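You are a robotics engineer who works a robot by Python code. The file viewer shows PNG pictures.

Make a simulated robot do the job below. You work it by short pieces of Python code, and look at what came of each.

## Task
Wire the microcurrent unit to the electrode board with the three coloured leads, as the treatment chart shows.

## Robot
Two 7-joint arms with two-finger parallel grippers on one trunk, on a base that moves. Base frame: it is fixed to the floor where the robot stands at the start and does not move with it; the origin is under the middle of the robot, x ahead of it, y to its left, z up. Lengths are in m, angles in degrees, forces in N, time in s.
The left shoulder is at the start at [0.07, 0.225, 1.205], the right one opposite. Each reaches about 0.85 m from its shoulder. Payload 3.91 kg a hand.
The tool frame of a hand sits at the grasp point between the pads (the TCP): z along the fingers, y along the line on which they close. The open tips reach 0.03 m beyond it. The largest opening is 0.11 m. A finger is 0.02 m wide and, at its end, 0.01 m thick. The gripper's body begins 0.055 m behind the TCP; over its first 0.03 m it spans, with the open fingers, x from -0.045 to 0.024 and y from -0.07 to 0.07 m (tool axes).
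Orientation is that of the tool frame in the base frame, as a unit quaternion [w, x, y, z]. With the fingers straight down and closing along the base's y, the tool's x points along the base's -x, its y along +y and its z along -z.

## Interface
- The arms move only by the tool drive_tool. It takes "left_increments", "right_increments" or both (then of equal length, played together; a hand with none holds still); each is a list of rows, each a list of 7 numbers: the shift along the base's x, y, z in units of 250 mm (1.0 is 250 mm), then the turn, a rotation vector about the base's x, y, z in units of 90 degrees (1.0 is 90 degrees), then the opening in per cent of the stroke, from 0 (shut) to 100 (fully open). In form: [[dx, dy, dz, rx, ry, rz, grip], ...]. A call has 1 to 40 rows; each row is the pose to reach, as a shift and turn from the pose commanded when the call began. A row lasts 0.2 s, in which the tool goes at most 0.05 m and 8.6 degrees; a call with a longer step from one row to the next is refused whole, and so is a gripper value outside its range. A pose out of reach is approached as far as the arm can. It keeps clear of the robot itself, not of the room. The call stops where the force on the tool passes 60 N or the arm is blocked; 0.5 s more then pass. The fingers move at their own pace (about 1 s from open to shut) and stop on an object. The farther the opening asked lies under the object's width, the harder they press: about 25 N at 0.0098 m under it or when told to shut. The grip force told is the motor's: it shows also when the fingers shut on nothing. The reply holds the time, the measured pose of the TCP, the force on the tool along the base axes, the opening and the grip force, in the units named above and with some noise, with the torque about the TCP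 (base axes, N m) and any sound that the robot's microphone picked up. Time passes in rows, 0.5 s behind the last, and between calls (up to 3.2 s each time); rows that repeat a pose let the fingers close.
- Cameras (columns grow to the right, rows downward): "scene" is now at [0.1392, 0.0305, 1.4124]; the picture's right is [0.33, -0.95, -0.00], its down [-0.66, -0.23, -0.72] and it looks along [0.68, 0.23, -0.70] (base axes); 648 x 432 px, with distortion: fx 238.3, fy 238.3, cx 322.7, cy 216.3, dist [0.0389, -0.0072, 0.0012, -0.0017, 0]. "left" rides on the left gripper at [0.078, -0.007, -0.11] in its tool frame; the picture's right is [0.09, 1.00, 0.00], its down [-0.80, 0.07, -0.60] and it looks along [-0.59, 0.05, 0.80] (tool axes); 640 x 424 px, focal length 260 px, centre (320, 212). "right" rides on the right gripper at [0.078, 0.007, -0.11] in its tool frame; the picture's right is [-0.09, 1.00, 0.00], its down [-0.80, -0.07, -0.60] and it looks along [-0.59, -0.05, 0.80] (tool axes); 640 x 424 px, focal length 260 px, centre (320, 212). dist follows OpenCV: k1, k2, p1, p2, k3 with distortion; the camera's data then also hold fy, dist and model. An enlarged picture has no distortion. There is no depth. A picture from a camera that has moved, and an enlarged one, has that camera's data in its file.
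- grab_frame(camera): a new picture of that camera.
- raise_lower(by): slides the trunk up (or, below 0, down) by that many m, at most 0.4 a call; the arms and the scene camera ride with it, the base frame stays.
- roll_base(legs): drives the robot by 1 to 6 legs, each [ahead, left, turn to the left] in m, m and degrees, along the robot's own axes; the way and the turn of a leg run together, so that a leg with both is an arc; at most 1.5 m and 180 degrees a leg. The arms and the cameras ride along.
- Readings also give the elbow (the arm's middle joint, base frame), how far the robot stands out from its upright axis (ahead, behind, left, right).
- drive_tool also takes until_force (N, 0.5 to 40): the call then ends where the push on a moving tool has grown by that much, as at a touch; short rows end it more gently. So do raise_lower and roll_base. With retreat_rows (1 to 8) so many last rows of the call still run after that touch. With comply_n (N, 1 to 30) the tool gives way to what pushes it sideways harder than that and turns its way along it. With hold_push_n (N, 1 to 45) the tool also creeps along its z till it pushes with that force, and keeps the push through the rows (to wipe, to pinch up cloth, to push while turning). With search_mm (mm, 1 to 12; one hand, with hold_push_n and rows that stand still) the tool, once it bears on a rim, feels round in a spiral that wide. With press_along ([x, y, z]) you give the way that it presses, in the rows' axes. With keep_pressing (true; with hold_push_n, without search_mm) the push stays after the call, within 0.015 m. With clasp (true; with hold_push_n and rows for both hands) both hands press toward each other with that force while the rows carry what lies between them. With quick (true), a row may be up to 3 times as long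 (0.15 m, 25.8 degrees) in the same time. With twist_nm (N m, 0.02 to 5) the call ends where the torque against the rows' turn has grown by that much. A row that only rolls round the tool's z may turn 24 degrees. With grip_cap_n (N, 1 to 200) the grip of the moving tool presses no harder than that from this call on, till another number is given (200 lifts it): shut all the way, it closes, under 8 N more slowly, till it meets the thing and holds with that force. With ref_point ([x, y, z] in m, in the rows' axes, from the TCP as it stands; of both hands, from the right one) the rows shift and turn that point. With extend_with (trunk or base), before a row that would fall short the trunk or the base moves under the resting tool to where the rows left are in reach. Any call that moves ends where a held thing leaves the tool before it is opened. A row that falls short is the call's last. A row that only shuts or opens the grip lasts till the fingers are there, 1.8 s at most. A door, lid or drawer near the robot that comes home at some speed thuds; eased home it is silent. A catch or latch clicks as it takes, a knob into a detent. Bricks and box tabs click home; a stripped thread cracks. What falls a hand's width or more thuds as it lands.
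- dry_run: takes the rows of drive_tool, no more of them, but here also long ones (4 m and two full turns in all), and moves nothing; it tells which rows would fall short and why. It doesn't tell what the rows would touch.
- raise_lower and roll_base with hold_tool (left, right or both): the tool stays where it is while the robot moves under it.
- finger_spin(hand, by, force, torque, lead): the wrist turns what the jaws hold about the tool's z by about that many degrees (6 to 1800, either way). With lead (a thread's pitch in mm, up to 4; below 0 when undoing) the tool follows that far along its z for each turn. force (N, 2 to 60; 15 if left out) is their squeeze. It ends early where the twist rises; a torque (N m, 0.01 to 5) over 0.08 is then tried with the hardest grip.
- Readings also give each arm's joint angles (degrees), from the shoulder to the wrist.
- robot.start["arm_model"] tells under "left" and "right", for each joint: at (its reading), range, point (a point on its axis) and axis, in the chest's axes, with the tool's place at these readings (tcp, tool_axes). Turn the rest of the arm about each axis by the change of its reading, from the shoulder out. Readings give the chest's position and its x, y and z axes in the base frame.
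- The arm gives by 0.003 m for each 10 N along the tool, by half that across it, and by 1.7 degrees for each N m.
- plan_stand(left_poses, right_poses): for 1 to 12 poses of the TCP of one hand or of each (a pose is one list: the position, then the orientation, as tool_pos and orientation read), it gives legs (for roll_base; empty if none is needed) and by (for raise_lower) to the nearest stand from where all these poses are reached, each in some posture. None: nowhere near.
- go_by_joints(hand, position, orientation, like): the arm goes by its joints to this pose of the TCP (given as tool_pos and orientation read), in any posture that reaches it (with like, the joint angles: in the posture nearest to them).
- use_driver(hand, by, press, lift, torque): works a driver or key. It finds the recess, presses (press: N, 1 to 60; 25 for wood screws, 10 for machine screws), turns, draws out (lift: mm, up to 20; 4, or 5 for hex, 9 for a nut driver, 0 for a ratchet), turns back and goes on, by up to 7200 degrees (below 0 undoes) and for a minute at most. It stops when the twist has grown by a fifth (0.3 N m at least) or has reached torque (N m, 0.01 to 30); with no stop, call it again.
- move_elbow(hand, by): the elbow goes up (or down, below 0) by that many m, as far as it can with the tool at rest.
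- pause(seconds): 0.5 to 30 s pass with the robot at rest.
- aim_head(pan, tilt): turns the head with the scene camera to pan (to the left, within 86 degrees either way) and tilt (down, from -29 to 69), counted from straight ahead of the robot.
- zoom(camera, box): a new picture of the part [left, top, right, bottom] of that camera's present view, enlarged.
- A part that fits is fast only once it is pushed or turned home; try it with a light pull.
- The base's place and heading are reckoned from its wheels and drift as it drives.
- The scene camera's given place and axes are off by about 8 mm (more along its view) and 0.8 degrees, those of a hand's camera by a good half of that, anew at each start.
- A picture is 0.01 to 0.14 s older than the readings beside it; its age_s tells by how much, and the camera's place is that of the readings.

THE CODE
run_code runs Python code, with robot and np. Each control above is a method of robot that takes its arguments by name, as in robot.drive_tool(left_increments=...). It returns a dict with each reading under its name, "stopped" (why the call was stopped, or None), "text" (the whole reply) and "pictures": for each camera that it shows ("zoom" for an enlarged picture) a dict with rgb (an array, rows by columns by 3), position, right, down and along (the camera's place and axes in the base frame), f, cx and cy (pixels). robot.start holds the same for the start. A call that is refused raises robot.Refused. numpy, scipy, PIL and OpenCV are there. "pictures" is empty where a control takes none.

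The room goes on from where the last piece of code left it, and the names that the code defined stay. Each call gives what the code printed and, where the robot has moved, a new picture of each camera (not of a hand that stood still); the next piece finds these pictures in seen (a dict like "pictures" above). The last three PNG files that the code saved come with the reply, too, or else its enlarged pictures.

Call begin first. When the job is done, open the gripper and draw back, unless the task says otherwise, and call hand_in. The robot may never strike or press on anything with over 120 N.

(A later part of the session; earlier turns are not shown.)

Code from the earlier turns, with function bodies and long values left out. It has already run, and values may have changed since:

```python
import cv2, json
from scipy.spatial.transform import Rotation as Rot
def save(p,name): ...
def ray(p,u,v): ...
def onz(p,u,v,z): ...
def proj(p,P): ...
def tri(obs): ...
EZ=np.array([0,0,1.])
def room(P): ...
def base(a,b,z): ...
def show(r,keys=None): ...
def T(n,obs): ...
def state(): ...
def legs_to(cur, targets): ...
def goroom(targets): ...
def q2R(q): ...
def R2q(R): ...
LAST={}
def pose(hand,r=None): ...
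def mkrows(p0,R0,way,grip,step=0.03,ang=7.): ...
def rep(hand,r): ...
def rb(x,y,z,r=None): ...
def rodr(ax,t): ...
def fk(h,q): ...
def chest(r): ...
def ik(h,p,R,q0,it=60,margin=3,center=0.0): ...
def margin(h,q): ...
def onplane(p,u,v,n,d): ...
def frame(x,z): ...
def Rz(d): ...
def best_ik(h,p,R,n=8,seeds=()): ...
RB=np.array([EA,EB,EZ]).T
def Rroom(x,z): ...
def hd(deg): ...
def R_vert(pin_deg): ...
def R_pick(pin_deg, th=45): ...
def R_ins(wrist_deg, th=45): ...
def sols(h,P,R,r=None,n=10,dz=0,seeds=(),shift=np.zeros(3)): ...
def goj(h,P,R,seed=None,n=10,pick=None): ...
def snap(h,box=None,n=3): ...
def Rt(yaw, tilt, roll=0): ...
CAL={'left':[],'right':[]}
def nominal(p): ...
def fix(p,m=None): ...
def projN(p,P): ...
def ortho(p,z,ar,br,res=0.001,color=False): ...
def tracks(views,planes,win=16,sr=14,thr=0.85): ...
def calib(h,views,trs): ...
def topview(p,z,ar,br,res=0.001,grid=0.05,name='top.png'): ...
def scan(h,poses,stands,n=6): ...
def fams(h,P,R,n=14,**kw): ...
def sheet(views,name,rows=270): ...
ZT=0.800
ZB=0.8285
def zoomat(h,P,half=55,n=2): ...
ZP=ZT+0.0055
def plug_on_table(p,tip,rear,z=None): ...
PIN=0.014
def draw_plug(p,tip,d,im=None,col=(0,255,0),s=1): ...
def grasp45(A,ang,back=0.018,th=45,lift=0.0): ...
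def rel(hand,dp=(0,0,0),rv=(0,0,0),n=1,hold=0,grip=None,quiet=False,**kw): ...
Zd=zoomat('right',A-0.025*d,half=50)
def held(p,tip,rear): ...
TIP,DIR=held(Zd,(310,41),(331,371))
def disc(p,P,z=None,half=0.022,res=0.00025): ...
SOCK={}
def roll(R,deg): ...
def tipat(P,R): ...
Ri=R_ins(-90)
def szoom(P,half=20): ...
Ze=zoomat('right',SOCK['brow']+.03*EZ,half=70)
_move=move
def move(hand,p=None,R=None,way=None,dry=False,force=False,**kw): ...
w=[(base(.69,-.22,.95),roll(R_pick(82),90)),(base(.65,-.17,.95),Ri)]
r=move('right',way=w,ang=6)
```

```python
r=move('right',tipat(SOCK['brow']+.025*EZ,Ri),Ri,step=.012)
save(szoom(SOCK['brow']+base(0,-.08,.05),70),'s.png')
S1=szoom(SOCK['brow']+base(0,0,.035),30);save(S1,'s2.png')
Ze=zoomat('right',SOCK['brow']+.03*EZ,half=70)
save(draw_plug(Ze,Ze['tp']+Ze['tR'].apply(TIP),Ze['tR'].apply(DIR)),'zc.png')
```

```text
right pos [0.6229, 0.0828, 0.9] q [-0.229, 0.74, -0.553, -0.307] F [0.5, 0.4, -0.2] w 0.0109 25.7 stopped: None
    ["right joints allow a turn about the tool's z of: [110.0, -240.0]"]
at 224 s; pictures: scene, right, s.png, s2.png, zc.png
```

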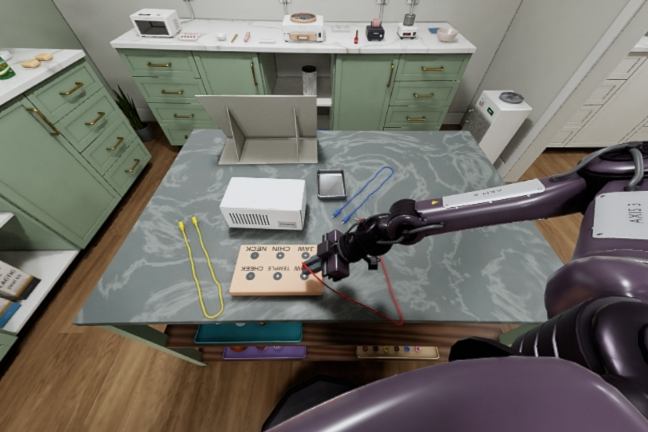

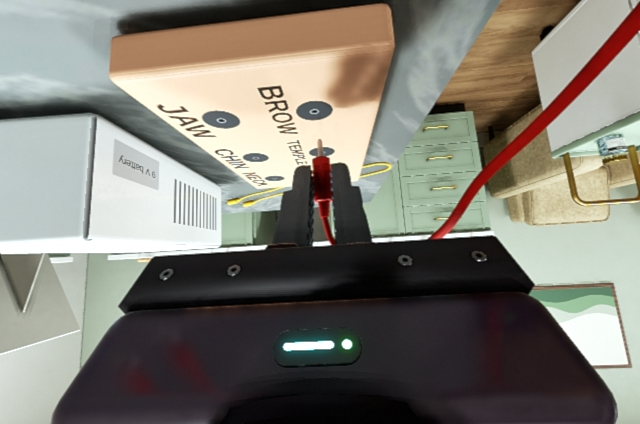

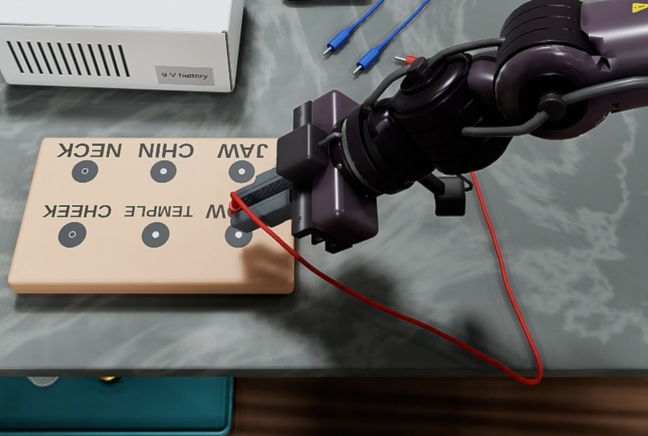

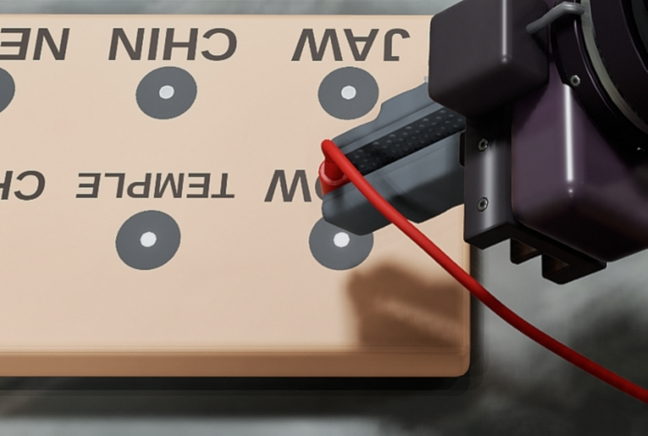

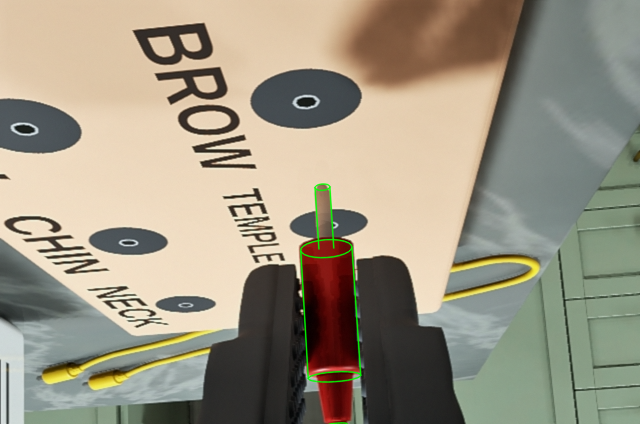

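```python
LAST['r']=state()
tg=SOCK['brow']+.01*EZ
for az,tilt,dist,zz in[(-40,75,.17,.90),(-50,70,.17,.90),(-55,60,.15,.91),(-40,55,.15,.92),(-30,60,.15,.92)]:
    P=tg-dist*(RB@hd(az));P[2]=zz
    print(az,tilt,room(P).round(2),fams('left',P,R_pick(az,tilt),n=10))
print(LAST['r']['left_joint angles'],room(np.array(LAST['r']['left_tool_pos'])))
```

```text
-40 75 [0.49 0.04 0.9 ] [(22, [31, 69, -92, 122, 16, 9, -141])]
-50 70 [0.51 0.06 0.9 ] [(27, [11, 65, -54, 117, -15, 15, -143])]
-55 60 [0.54 0.05 0.91] [(27, [19, 59, -50, 117, -35, 6, -140])]
-40 55 [0.51 0.03 0.92] [(12, [40, 68, -84, 132, -10, -16, -127])]
-30 60 [0.49 0.   0.92] [(9, [45, 65, -105, 135, 17, -25, -137]), (3, [167, 125, 139, 135, -7, -24, -150])]
[36.8, 141.7, -47.6, 111.2, -76.1, 36.9, -41.0] [0.16237767 0.45730733 1.1489    ]
at 225 s; pictures: scene
```

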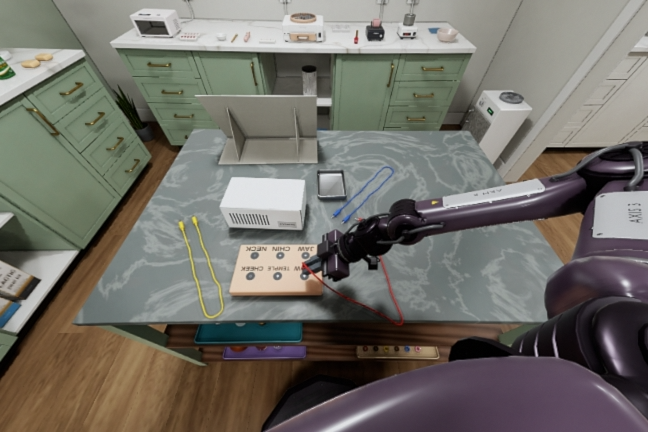

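```python
r=goj('left',base(.42,.22,1.02),R_pick(-45,70),seed=[20,75,-70,120,0,15,-140])
r=move('left',base(.50,.05,.90),R_pick(-45,70),step=.015)
L1=zoomat('left',SOCK['brow']+.03*EZ,half=40)
save(draw_plug(L1,Ze['tp']+Ze['tR'].apply(TIP),Ze['tR'].apply(DIR)),'l.png')
```

```text
like [  24.  111.  -70.  127.   10.   42. -122.]
left pos [0.342, 0.3289, 1.0202] q [0.141, 0.793, -0.201, 0.557] F [-0.6, 0.6, 0.0] w 0.11 0.0 stopped: None
[23.2, 111.3, -69.8, 127.9, 11.7, 41.6, -122.0]
left pos [0.4649, 0.1895, 0.9008] q [0.142, 0.795, -0.204, 0.554] F [-0.9, 0.3, -0.2] w 0.11 0.1 stopped: None
    ["left joints allow a turn about the tool's z of: [30.0, -330.0]"]
at 235 s; pictures: scene, left, l.png
```

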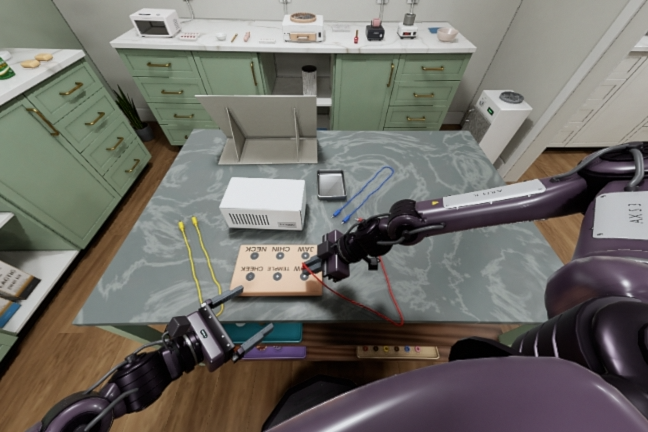

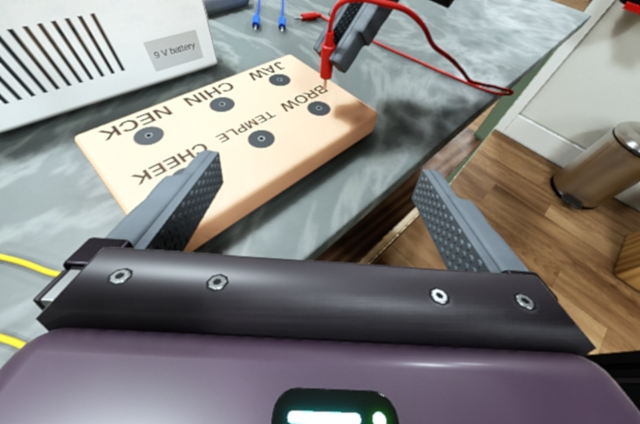

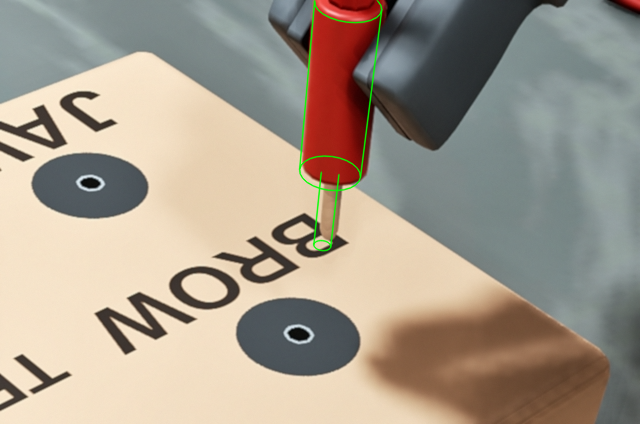

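```python
def axis2(obs):
    # obs: per camera (picture, pixel on axis near tip, pixel on axis at rear) -> direction to the tip
    ns=[np.cross(ray(p,*a)[1],ray(p,*b)[1]) for p,a,b in obs];d=np.cross(ns[0],ns[1]);d/=np.linalg.norm(d)
    p,a,b=obs[0];return d*np.sign(d@(ray(p,*a)[1]-ray(p,*b)[1]))
Tp=T('tip',[(Ze,322,186),(L1,329,241)]);Sk=T('sock',[(Ze,305,102),(L1,298,334)])
print('offset',room(Sk-Tp).round(4),'model tip',room(Ze['tp']+Ze['tR'].apply(TIP)).round(4))
print('axis',room(axis2([(Ze,(322,186),(336,378)),(L1,(329,241),(348,8))])).round(3))
dp=Sk-Tp+0.004*EZ
r=rel('right',dp,n=6,hold=1)
def pair(P,hs=('right','left'),halves=(36,36)):
    ps=[zoomat(h,P,half=hf,n=1) for h,hf in zip(hs,halves)]
    for p,nm in zip(ps,('p0.png','p1.png')): save(p,nm)
    return ps
Ze,L1=pair(Sk+.012*EZ)
```

```text
tip [ 0.621 -0.073  0.853] [0.0001, 0.0001]
sock [ 0.624 -0.071  0.832] [0.0002, 0.0002]
offset [ 0.0029  0.0025 -0.0209] model tip [ 0.6209 -0.0715  0.8529]
axis [ 0.005 -0.049 -0.999]
right pos [0.6243, 0.085, 0.883] q [-0.229, 0.74, -0.553, -0.307] F [-0.1, -0.6, -0.5] w 0.0109 25.0 stopped: None
    ["right joints allow a turn about the tool's z of: [110.0, -240.0]"]
at 238 s; pictures: scene, right, p0.png, p1.png
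```

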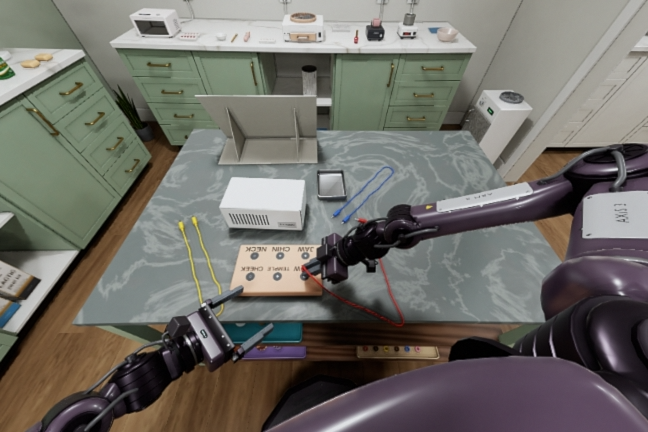

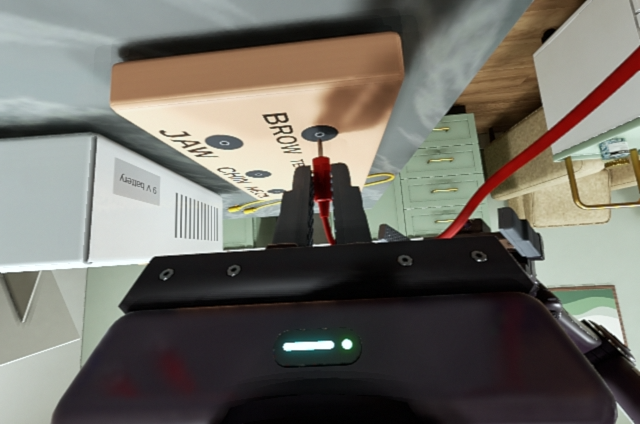

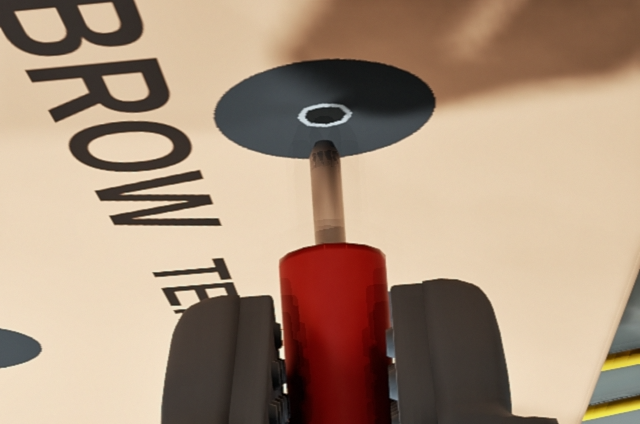

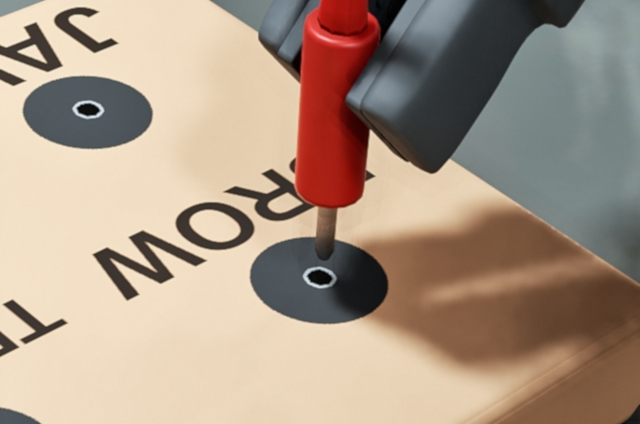

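```python
def align(hand,obs,want,gap,rot=True):
    # obs per camera: (pic, tip px, rear px, socket px)
    Tp,e1=tri([(p,*t) for p,t,_,_ in obs]);Sk,e2=tri([(p,*s_) for p,_,_,s_ in obs])
    ax=axis2([(p,t,b) for p,t,b,_ in obs]);rv=np.cross(ax,want)
    print('tip',room(Tp).round(4),e1,'sock',room(Sk).round(4),e2,'offset',room(Sk-Tp).round(4),'axis',room(ax).round(3))
    return Tp,Sk,Sk-Tp-gap*want,np.degrees(rv)*rot
Tp,Sk,dp,rv=align('right',[(Ze,(324,141),(337,420),(325,115)),(L1,(324,260),(342,22),(319,277))],-EZ,.002)
print(dp,rv)
r=rel('right',dp,rv,n=3,hold=1,ref_point=[float(x) for x in Tp-Ze['tp']])
Ze,L1=pair(Sk+.012*EZ)
```

```text
tip [ 0.6231 -0.071   0.836 ] [0.0, 0.0] sock [ 0.623  -0.0703  0.8327] [0.0002, 0.0002] offset [-0.0001  0.0008 -0.0033] axis [-0.019 -0.013 -1.   ]
[-0.00033198  0.00069769 -0.0012614 ] [ 1.01154796 -0.86172078  0.        ]
right pos [0.6242, 0.0854, 0.8824] q [-0.238, 0.74, -0.55, -0.306] F [0.1, 0.3, -0.1] w 0.0109 24.9 stopped: None
    ["right joints allow a turn about the tool's z of: [110.0, -240.0]"]
at 241 s; pictures: scene, p0.png, p1.png
```

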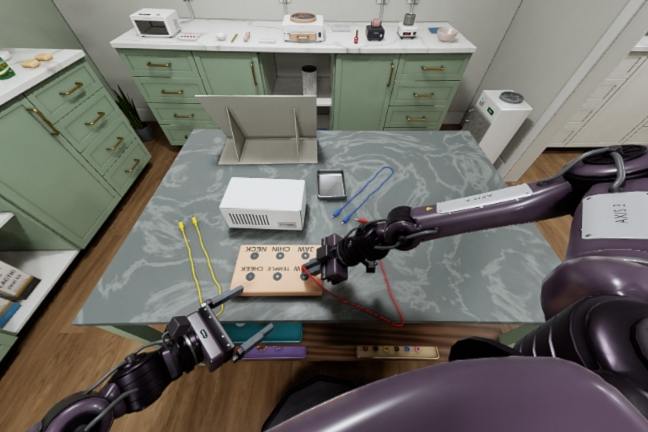

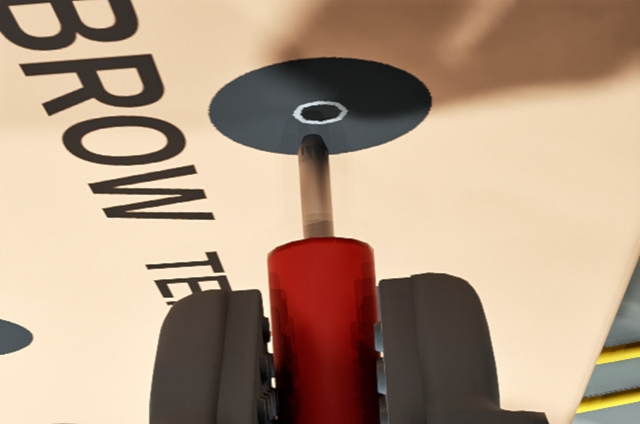

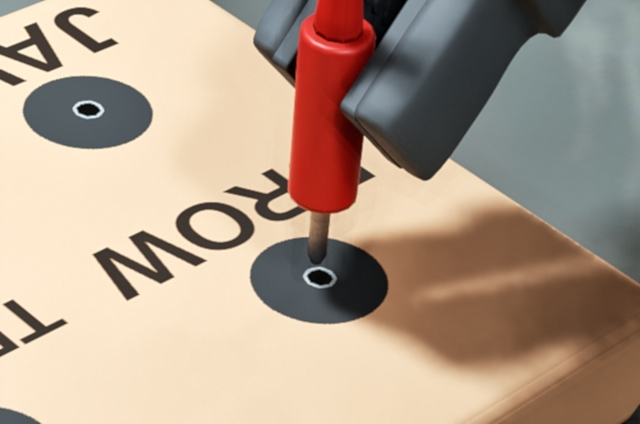

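```python
Tp,Sk,dp,rv=align('right',[(Ze,(313,134),(325,420),(320,113)),(L1,(316,264),(338,30),(319,277))],-EZ,.001)
r=rel('right',dp,n=2,hold=1)
def push(hand,d,steps,dl=.002,fmax=14,lat=6):
    for i in range(steps):
        r=rel(hand,d*dl,n=2,hold=2,quiet=True);F=np.array(r[hand+'_wrist_force']);fa=-F@d
        print(i,room(np.array(r[hand+'_tool_pos'])).round(4),'F',room(F).round(1),'w',r[hand+'_grip_width'],r['stopped'] or '',[l for l in r['text'].split('\n') if 'sound' in l or 'click' in l or 'heard' in l])
        if fa>fmax or np.linalg.norm(F+fa*d)>lat: break
    return r
r=push('right',-EZ,4,fmax=8)
Ze,L1=pair(Sk+.012*EZ)
```

```text
tip [ 0.6237 -0.0697  0.8353] [0.0001, 0.0001] sock [ 0.6228 -0.07    0.8331] [0.0001, 0.0001] offset [-0.0009 -0.0002 -0.0023] axis [-0.007  0.004 -1.   ]
right pos [0.6237, 0.0844, 0.8813] q [-0.238, 0.74, -0.55, -0.306] F [-0.5, 0.4, -0.3] w 0.0109 25.1 stopped: None
    ["right joints allow a turn about the tool's z of: [110.0, -240.0]"]
0 [ 0.621  -0.0938  0.8788] F [-0.6 -0.3  1.3] w 0.0109  []
1 [ 0.6205 -0.0934  0.8772] F [-0.6  0.2 -0.5] w 0.0109  []
2 [ 0.621  -0.0938  0.8755] F [ 1.4 -1.1  2.5] w 0.0109  []
3 [ 0.6223 -0.093   0.8756] F [ 0.1 -1.1  4.6] w 0.0109  []
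at 248 s; pictures: scene, right, p0.png, p1.png
```

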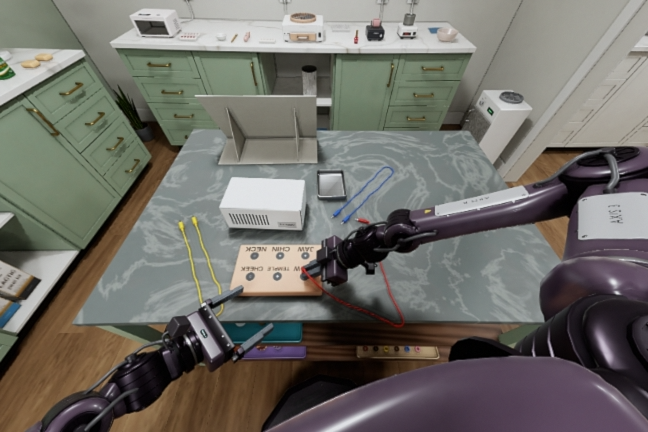

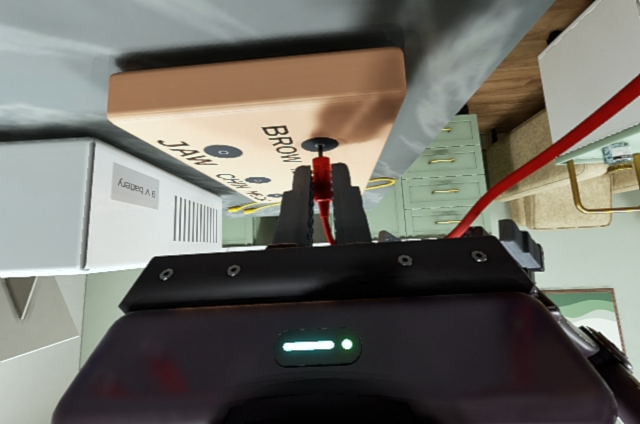

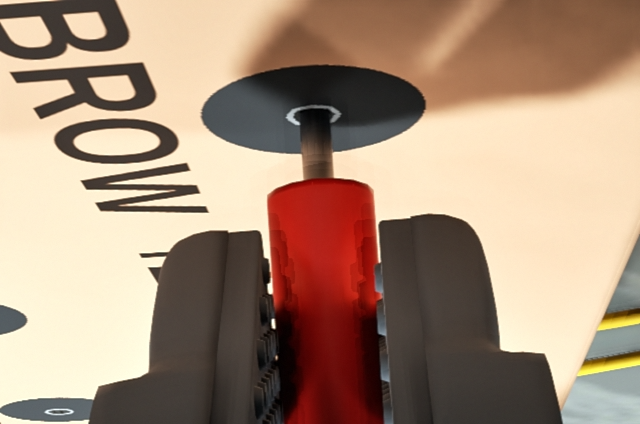

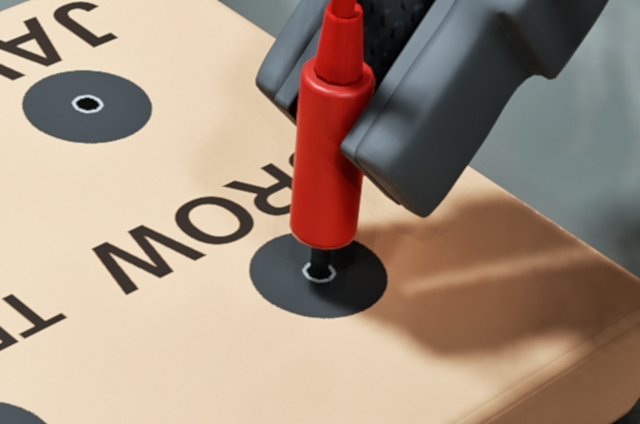

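```python
r=push('right',-EZ,8,fmax=14)
print(r['text'][-500:])
Ze,L1=pair(Sk+.012*EZ)
```

```text
0 [ 0.6218 -0.0934  0.8727] F [ 0.1 -2.5  2.5] w 0.0109  []
1 [ 0.6214 -0.0934  0.8727] F [ 1.4 -1.7  5.4] w 0.0109  []
2 [ 0.6226 -0.0933  0.8712] F [-0.2 -1.8  7.5] w 0.0109  []
3 [ 0.622  -0.0934  0.8704] F [ 0.5 -2.7  9.5] w 0.0109  []
4 [ 0.623  -0.0932  0.8682] F [ 1.3 -2.6 12.9] w 0.0109  []
5 [ 0.6214 -0.0938  0.8675] F [ 0.3 -2.7 11.8] w 0.0109  ['heard: snap']
6 [ 0.6214 -0.0936  0.8652] F [ 0.6 -2.1 13.3] w 0.0109  []
7 [ 0.6215 -0.0938  0.8651] F [ 1.2 -2.3 16.9] w 0.0109  []
th: 0.0109
right_gripper_force: 24.7
right_joint angles: [79.8, 63.2, -123.5, 116.2, -8.6, -1.8, 59.4]
right_elbow: [0.7026, -0.3304, 1.2162]
right joints allow a turn about the tool's z of: [120.0, -240.0]
trunk travel left (down, up): [-0.749, 0.191]
robot x, y, heading: [0.2321, -0.0885, 39.0]
stands out: [0.455, 0.265, 0.571, 0.562]
chest position: [0.2324, -0.0863, 1.2547]
chest axes: [[0.7786, 0.6275, -0.0014], [-0.6275, 0.7786, 0.0003], [0.0012, 0.0007, 1.0]]
head pan, tilt: [-22.0, 50.0]
at 257 s; pictures: scene, right, p0.png, p1.png
```

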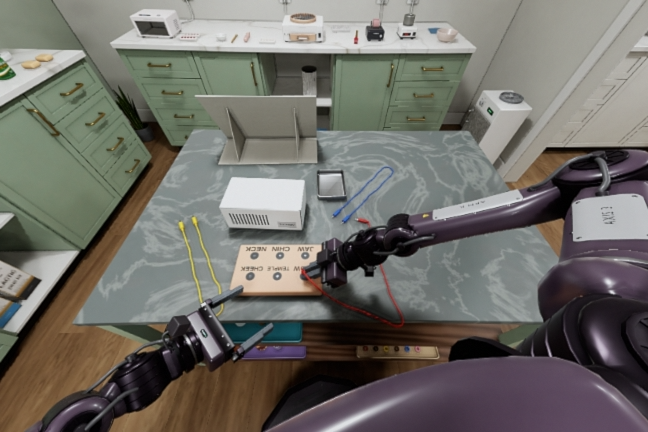

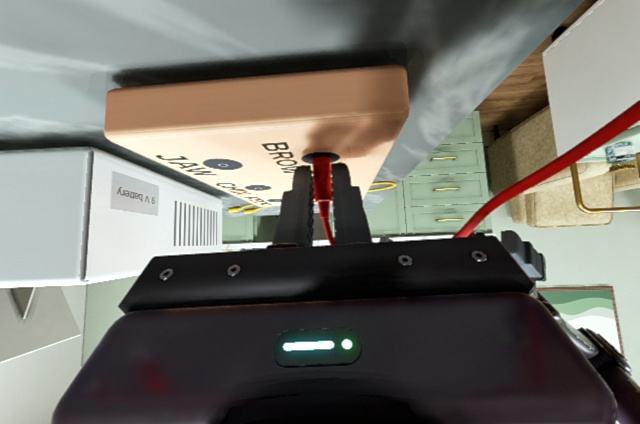

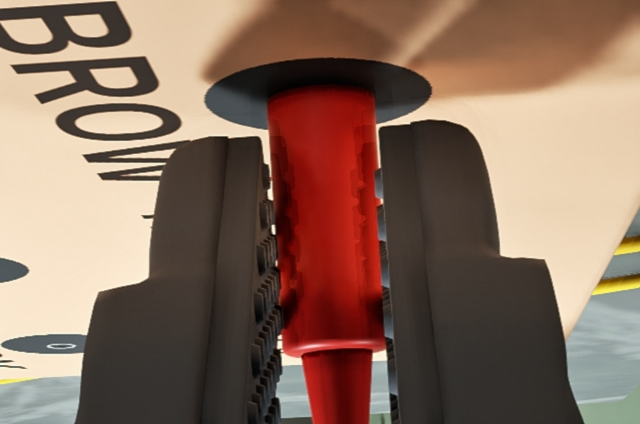

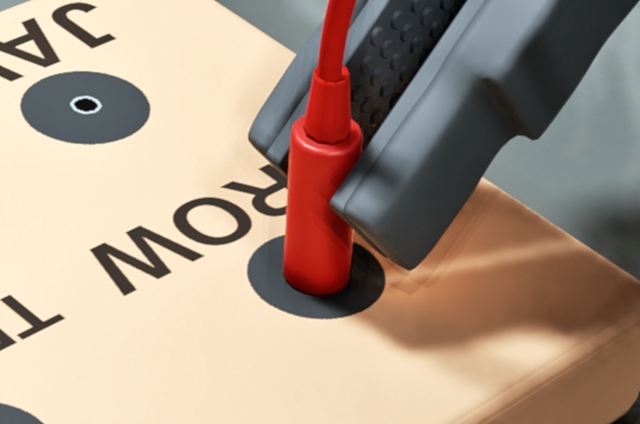

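```python
def unload(hand,d,target=-2.0,n=10):
    for i in range(n):
        F=np.array(state()[hand+'_wrist_force']);fa=-F@d
        if fa<=target+0.5: break
        dl=float(np.clip((fa-target)*0.0003,0.0006,.003));r=rel(hand,-d*dl,n=2,hold=2,quiet=True)
        print(room(np.array(r[hand+'_tool_pos'])).round(4),room(np.array(r[hand+'_wrist_force'])).round(1),[l for l in r['text'].split('\n') if 'heard' in l])
    print('axial',round(fa,1))
unload('right',-EZ,-2.5)
L1=zoomat('left',Sk+.012*EZ,half=36,n=1);save(L1,'p0.png')
r=rel('right',(0,0,-.001),hold=1)
r=rel('right',grip=28,hold=3)
R0=pose('right')[1];r=rel('right',-R0.apply([0,0,1])*.05,n=8)
r=rel('right',base(.03,-.02,.06),n=6)
L1=zoomat('left',Sk+.012*EZ,half=36,n=1);save(L1,'p1.png')
```

```text
[ 0.6215 -0.0935  0.8652] [ 0.8 -3.6 10.6] []
[ 0.6216 -0.0934  0.8653] [ 1.3 -2.2  4.9] []
[ 0.6216 -0.0933  0.8655] [ 3.3 -0.2 -0.9] []
[ 0.6214 -0.0934  0.8655] [ 5.   0.3 -3.9] []
axial -3.3
right pos [0.6227, 0.0847, 0.8655] q [-0.242, 0.739, -0.551, -0.304] F [3.1, -0.2, -0.5] w 0.0109 25.2 stopped: None
    ["right joints allow a turn about the tool's z of: [110.0, -240.0]"]
right pos [0.6209, 0.0837, 0.8656] q [-0.24, 0.739, -0.55, -0.305] F [0.3, 0.0, -0.1] w 0.0305 0.1 stopped: None
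    ["right joints allow a turn about the tool's z of: [110.0, -240.0]"]
right pos [0.6314, 0.0489, 0.9003] q [-0.24, 0.739, -0.55, -0.305] F [0.2, 0.4, -0.4] w 0.0305 0.0 stopped: None
    ["right joints allow a turn about the tool's z of: [110.0, -230.0]"]
right pos [0.6668, 0.0398, 0.9611] q [-0.241, 0.738, -0.551, -0.305] F [0.2, -0.9, 0.5] w 0.0305 0.0 stopped: None
    ["right joints allow a turn about the tool's z of: [110.0, -230.0]"]
at 271 s; pictures: scene, right, p0.png, p1.png
```

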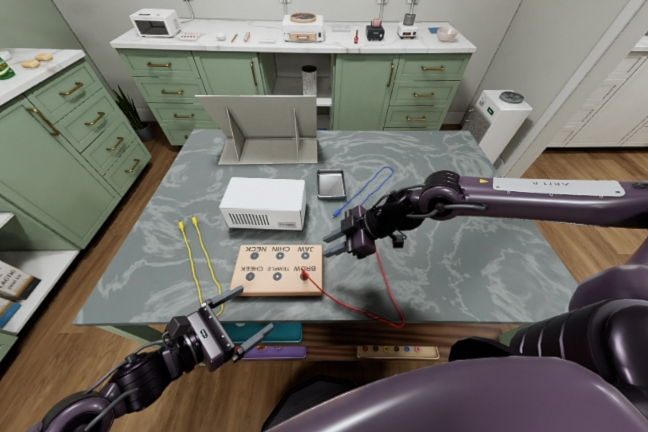

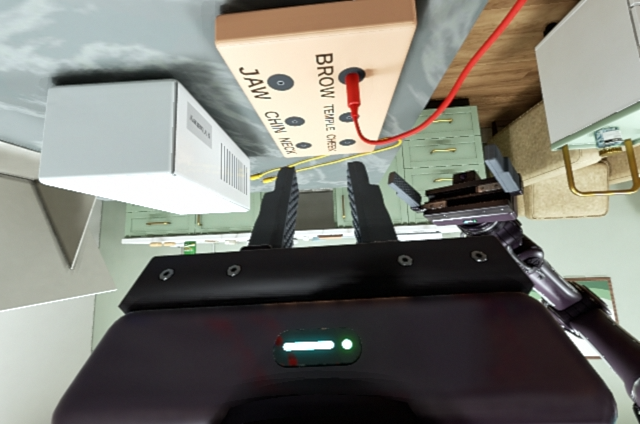

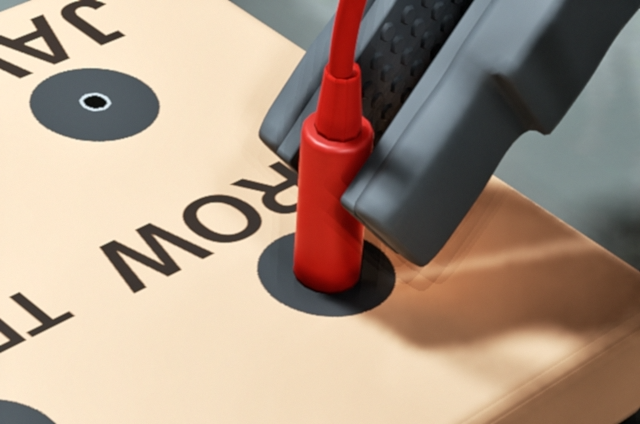

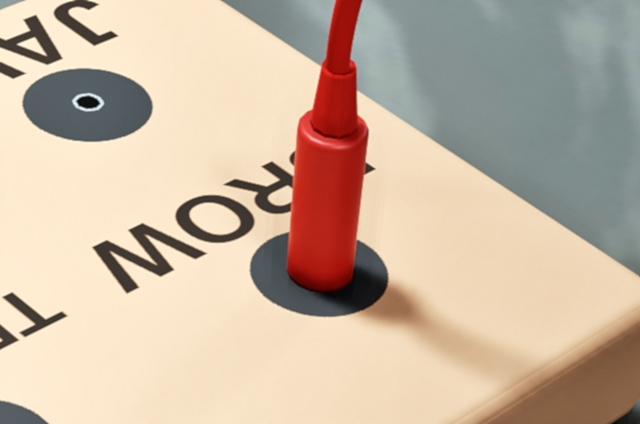

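```python
def graspV(A,ang,back=0.016,lift=0.0):
    R=R_vert(ang);d=RB@hd(ang);C=A-(PIN+back)*d;C[2]=ZT+lift
    return C+0.03*EZ,R
A=base(.8262,-.184,ZP);P,R=graspV(A,143,lift=.03)
r=move('right',way=[(base(.76,-.22,.97),R),(P+.05*EZ,R),(P,R)],grip=33,step=.02);print(r['right_joint angles'])
d=RB@hd(143)
Zc=zoomat('right',A-0.025*d,half=50)
save(draw_plug(Zc,A,d),'zc.png')
```

```text
right pos [0.8716, 0.0428, 0.8591] q [0.001, 0.983, -0.181, -0.001] F [0.5, 0.1, 0.6] w 0.0366 0.1 stopped: None
    ["right joints allow a turn about the tool's z of: [190.0, -190.0]"]
[92.6, 33.4, -124.8, 64.4, -60.0, 15.8, 4.3]
at 278 s; pictures: scene, right, zc.png
```

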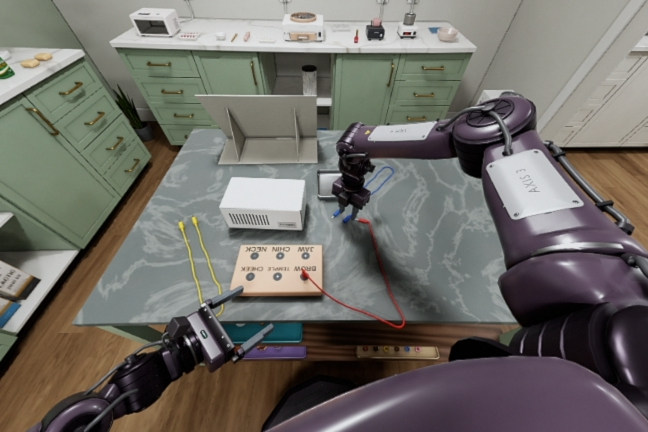

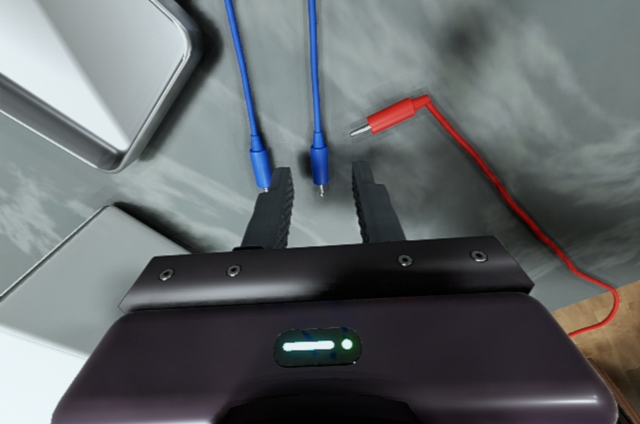

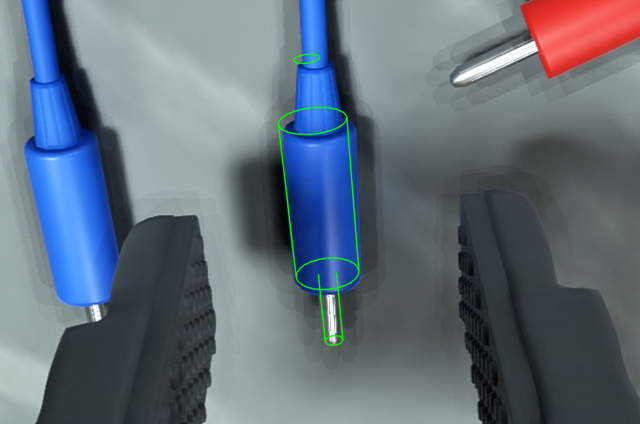

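```python
A,d,ang=plug_on_table(Zc,(334,346),(315,68))
print('red2');A2,d2,ang2=plug_on_table(fix(snap('right',n=1)),(349,134),(428,100))
def go_rel(hand,P,R,n=4,**kw):
    p0,R0=pose(hand);return rel(hand,P-p0,np.degrees((R*R0.inv()).as_rotvec()),n=n,**kw)
P,R=graspV(A,ang,lift=.0015)
r=move('right',P,R,step=.005,until_force=4,grip=28)
r=rel('right',grip=12,hold=1);r=rel('right',grip=0,hold=3)
P2,R2=graspV(base(.785,-.145,ZP),88,lift=.002)
r=move('right',way=[(P+.02*EZ,R),(P2+.02*EZ,R2)],step=.008,ang=5)
r=move('right',P2,R2,step=.004,until_force=3)
```

```text
tip [ 0.8252 -0.1832  0.8055] len 0.0517 dir 141.6
red2
tip [ 0.8508 -0.2297  0.8055] len 0.0517 dir 72.2
right pos [0.8719, 0.0468, 0.8308] q [0.0, 0.982, -0.19, 0.001] F [-0.2, -0.6, 0.3] w 0.0307 0.1 stopped: None
    ["right joints allow a turn about the tool's z of: [190.0, -190.0]"]
right pos [0.872, 0.0471, 0.831] q [0.0, 0.982, -0.19, 0.0] F [1.0, 0.2, -0.3] w 0.0126 0.0 stopped: None
    ["right joints allow a turn about the tool's z of: [190.0, -190.0]"]
right pos [0.8723, 0.0468, 0.8311] q [0.0, 0.982, -0.19, 0.0] F [0.8, 0.8, -0.2] w 0.0104 24.8 stopped: None
    ["right joints allow a turn about the tool's z of: [190.0, -190.0]"]
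right pos [0.8021, 0.0527, 0.8535] q [0.001, 0.789, -0.615, 0.001] F [-0.4, 0.0, 0.4] w 0.0104 25.0 stopped: None
    ["right joints allow a turn about the tool's z of: [110.0, -250.0]"]
right pos [0.8011, 0.0505, 0.8319] q [0.001, 0.79, -0.613, 0.001] F [0.1, 0.0, 1.7] w 0.0104 25.4 stopped: None
    ["right joints allow a turn about the tool's z of: [120.0, -250.0]"]
at 291 s; pictures: scene, right
```

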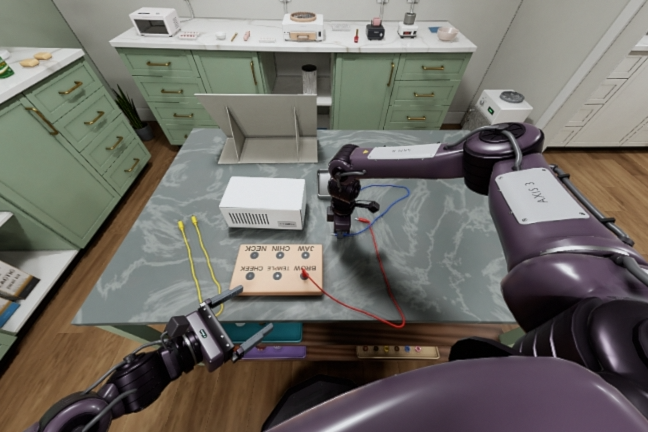

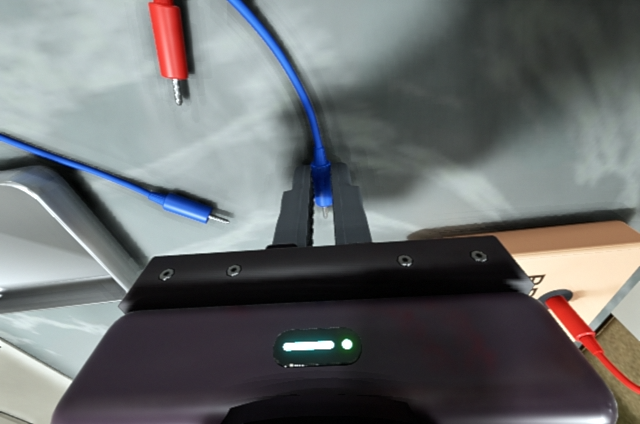

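```python
r=rel('right',grip=30,hold=3)
r=rel('right',(0,0,.04),n=5)
p=fix(snap('right',n=1));save(p,'p0.png')
r=move('right',way=[(base(.77,-.21,.94),Rt(-60,0)),(base(.76,-.22,.95),Rt(10,20)),(base(.77,-.21,.92),Rt(88,45))],ang=6);print(r['right_joint angles'])
A=base(.785,-.145,ZP);d=RB@hd(88)
P,R=grasp45(A,88,lift=0.025);r=move('right',P,R,step=.015)
Zc=zoomat('right',A-0.025*d,half=50)
save(draw_plug(Zc,A,d),'zc.png')
```

```text
right pos [0.7997, 0.0495, 0.8307] q [0.002, 0.79, -0.613, 0.001] F [-0.3, -0.5, 0.1] w 0.0325 0.1 stopped: None
    ["right joints allow a turn about the tool's z of: [120.0, -250.0]"]
right pos [0.8015, 0.0493, 0.87] q [0.0, 0.79, -0.613, 0.0] F [0.2, 0.2, -0.1] w 0.0325 0.0 stopped: None
    ["right joints allow a turn about the tool's z of: [110.0, -250.0]"]
right pos [0.798, 0.0149, 0.9216] q [-0.303, 0.569, 0.729, 0.231] F [0.4, -0.2, 0.2] w 0.0325 0.1 stopped: None
    ["right joints allow a turn about the tool's z of: [300.0, -50.0]"]
[99.1, 73.4, -126.5, 99.2, -25.8, 26.1, -122.4]
right pos [0.8049, 0.0362, 0.8538] q [-0.3, 0.567, 0.73, 0.235] F [-0.1, 0.5, -0.2] w 0.0325 0.0 stopped: None
    ["right joints allow a turn about the tool's z of: [310.0, -60.0]"]
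at 307 s; pictures: scene, right, p0.png, zc.png
```

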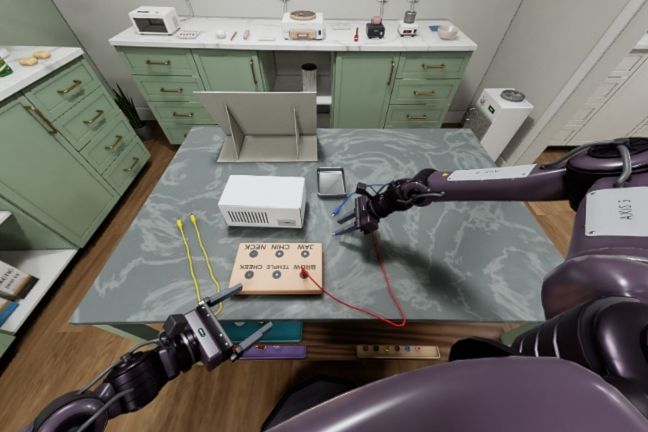

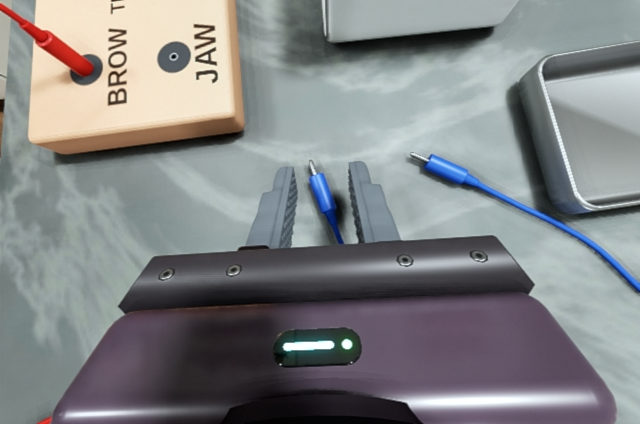

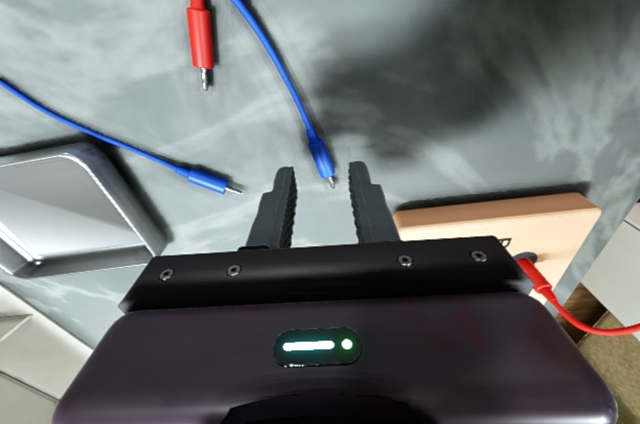

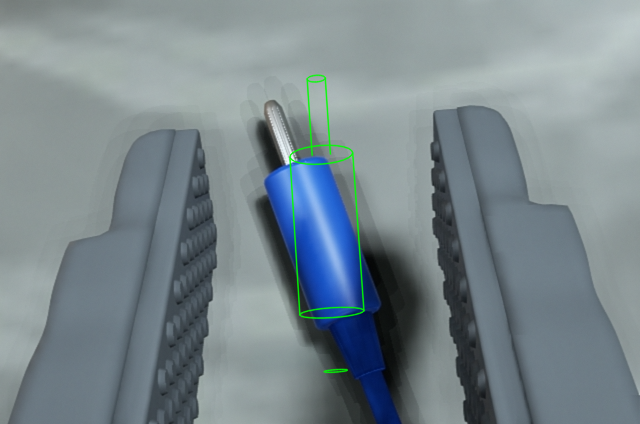

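```python
A,d,ang=plug_on_table(Zc,(270,101),(371,376))
P,R=grasp45(A,ang,lift=0.012);r=move('right',P,R,step=.005,ang=4);print(r['right_joint angles'])
Zc=zoomat('right',A-0.025*d,half=50)
save(draw_plug(Zc,A,d),'zc.png')
```

```text
tip [ 0.7766 -0.1482  0.8055] len 0.0518 dir 104.0
right pos [0.8105, 0.0366, 0.8394] q [-0.335, 0.46, 0.8, 0.19] F [-0.1, 0.2, 0.5] w 0.0325 0.1 stopped: None
    ["right joints allow a turn about the tool's z of: [350.0, -50.0]"]
[84.6, 55.7, -125.1, 76.4, -20.0, 42.0, -134.5]
at 311 s; pictures: scene, right, zc.png
```

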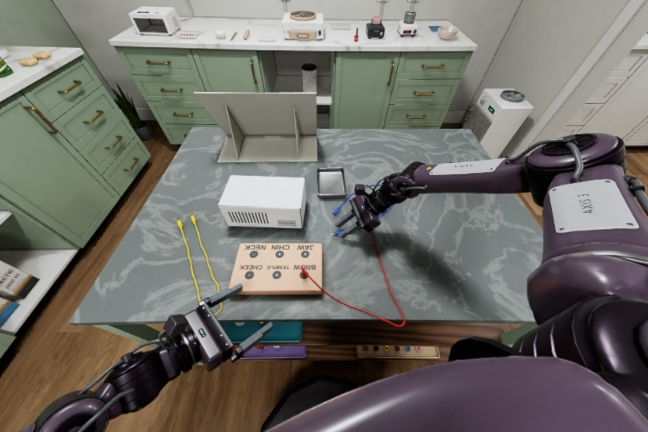

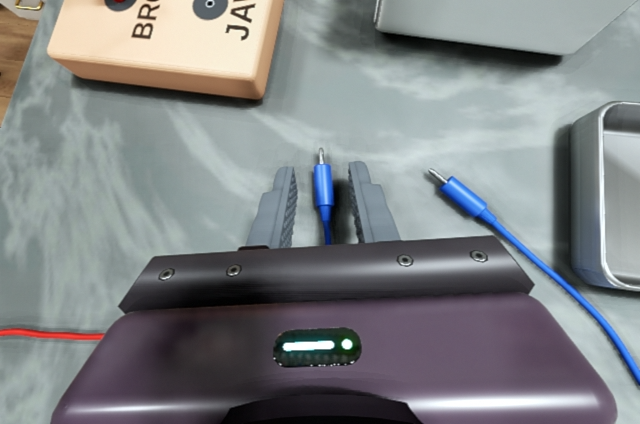

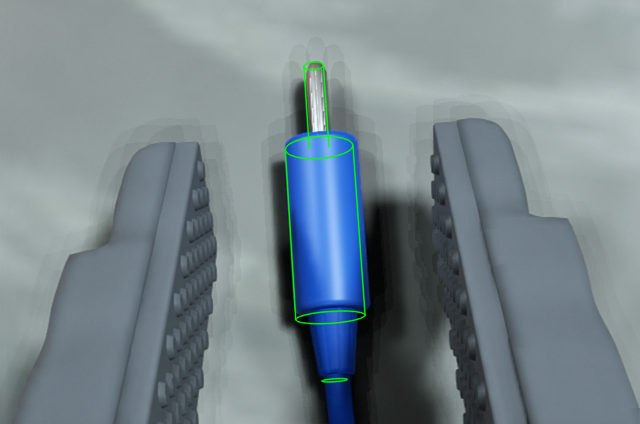

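```python
def touch_close(hand,A,ang,gfun):
    P,R=gfun(A,ang,lift=0.005);r=go_rel(hand,P,R,n=3,until_force=4)
    r=rel(hand,(0,0,-.009),n=14,until_force=2.5)
    F=np.array(state()[hand+'_wrist_force']);print('F',F)
    r=rel(hand,(0,0,float(np.clip(F[2],0,5))*.0003+.0002),hold=1)
    r=rel(hand,grip=12,hold=1);r=rel(hand,grip=0,hold=3);return r
A,d,ang=plug_on_table(Zc,(315,61),(337,377))
r=touch_close('right',A,ang,lambda A,ang,lift:grasp45(A,ang,back=.019,lift=lift))
Zd=zoomat('right',A-0.025*d,half=50);save(draw_plug(Zd,A,d),'p0.png')
r=rel('right',(0,0,.03),n=6);r=rel('right',(0,0,.05),n=5)
Ze=zoomat('right',np.array(r['right_tool_pos'])+q2R(r['right_orientation']).apply(TIP-.025*DIR),half=50)
save(draw_plug(Ze,Ze['tp']+Ze['tR'].apply(TIP),Ze['tR'].apply(DIR)),'p1.png')
```

```text
tip [ 0.7767 -0.1474  0.8055] len 0.0524 dir 104.2
right pos [0.8103, 0.0353, 0.8333] q [-0.33, 0.457, 0.804, 0.189] F [0.4, 0.4, -0.1] w 0.0325 0.1 stopped: None
    ["right joints allow a turn about the tool's z of: [350.0, -50.0]"]
right pos [0.8104, 0.0366, 0.8285] q [-0.33, 0.457, 0.804, 0.189] F [-0.5, 0.1, 0.4] w 0.0325 0.1 stopped: stopped in row 12 (right hand): the force on the tool changed by as much as was asked; the commanded pose now lies on the row's line, as far along as the tool got
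    ["right joints allow a turn about the tool's z of: [350.0, -50.0]", "stopped in row 12 (right hand): the force on the tool changed by as much as was asked; the commanded pose now lies on the row's line, as far along as the tool got"]
F [ 0.3  0.  -0.4]
right pos [0.8091, 0.0353, 0.8272] q [-0.33, 0.457, 0.804, 0.189] F [0.0, 0.4, 0.1] w 0.0325 0.0 stopped: None
    ["right joints allow a turn about the tool's z of: [350.0, -50.0]"]
right pos [0.8091, 0.0355, 0.8273] q [-0.33, 0.457, 0.804, 0.188] F [0.7, 0.3, -0.6] w 0.0138 0.1 stopped: None
    ["right joints allow a turn about the tool's z of: [350.0, -50.0]"]
right pos [0.8091, 0.0357, 0.8274] q [-0.33, 0.457, 0.804, 0.188] F [0.0, 0.0, -0.4] w 0.0109 24.6 stopped: None
    ["right joints allow a turn about the tool's z of: [350.0, -50.0]"]
right pos [0.81, 0.0341, 0.8576] q [-0.33, 0.457, 0.804, 0.188] F [-0.2, -0.2, -0.5] w 0.0109 25.6 stopped: None
    ["right joints allow a turn about the tool's z of: [340.0, -50.0]"]
right pos [0.8115, 0.0333, 0.9084] q [-0.33, 0.457, 0.804, 0.188] F [-0.5, -0.5, 0.8] w 0.0109 24.9 stopped: None
    ["right joints allow a turn about the tool's z of: [330.0, -50.0]"]
at 325 s; pictures: scene, right, p0.png, p1.png
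```

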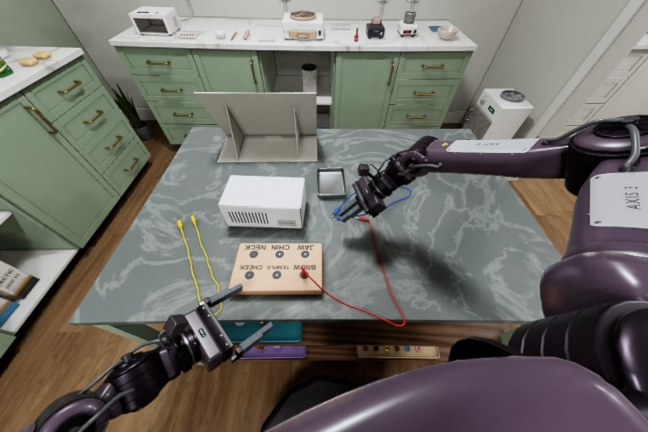

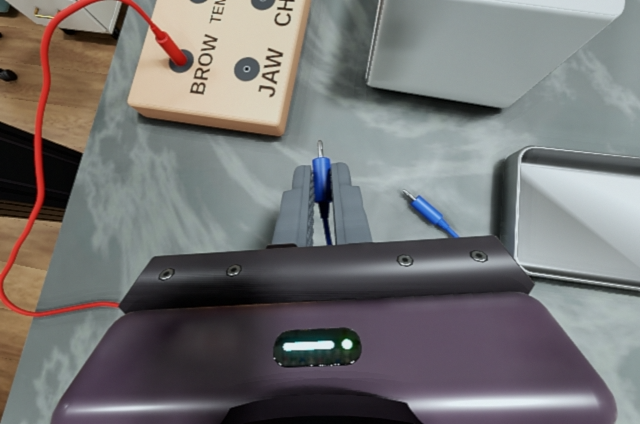

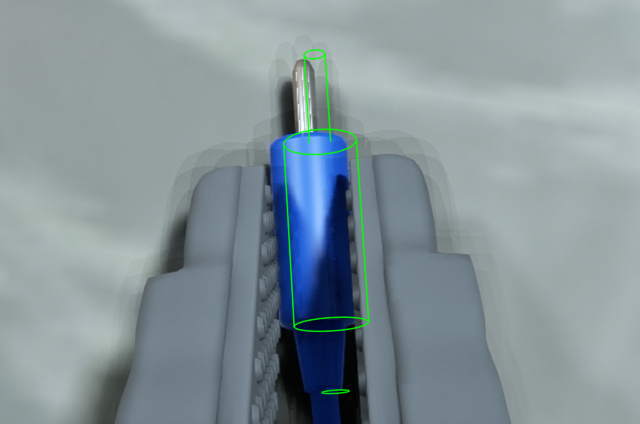

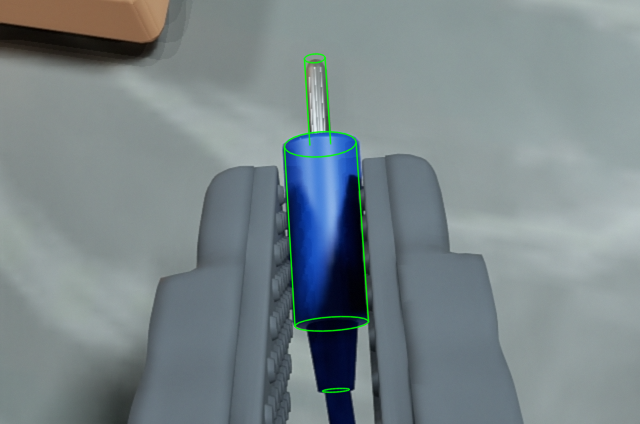

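```python
Ri=R_ins(-78)
w=[(base(.75,-.21,.95),R_pick(100)),(base(.74,-.21,.95),roll(R_pick(100),90)),(base(.715,-.17,.95),Ri)]
r=move('right',way=w,ang=6);print(r['right_joint angles'])
SOCK['jaw']=base(.689,-.069,.831)
r=move('right',tipat(SOCK['jaw']+.02*EZ,Ri),Ri,step=.01)
Ze,L1=pair(SOCK['jaw']+.025*EZ,halves=(55,40))
```

```text
Traceback (most recent call last):
  File "code47", line 4, in <module>
    r=move('right',way=w,ang=6);print(r['right_joint angles'])
  File "code33", line 6, in move
    if 'short' in t and not force: raise RuntimeError(t)
                                   ^^^^^^^^^^^^^^^^^^^^^
RuntimeError: right hand would fall short: row 33 (row 33: joint 3, 7 at its end (1 is at the shoulder); short by 0.001 m and 129.0 degrees; another posture of the arm reaches the last pose; with extend_with the robot looks for a place from which the rows are in reach)
at 325 s; pictures: scene
```

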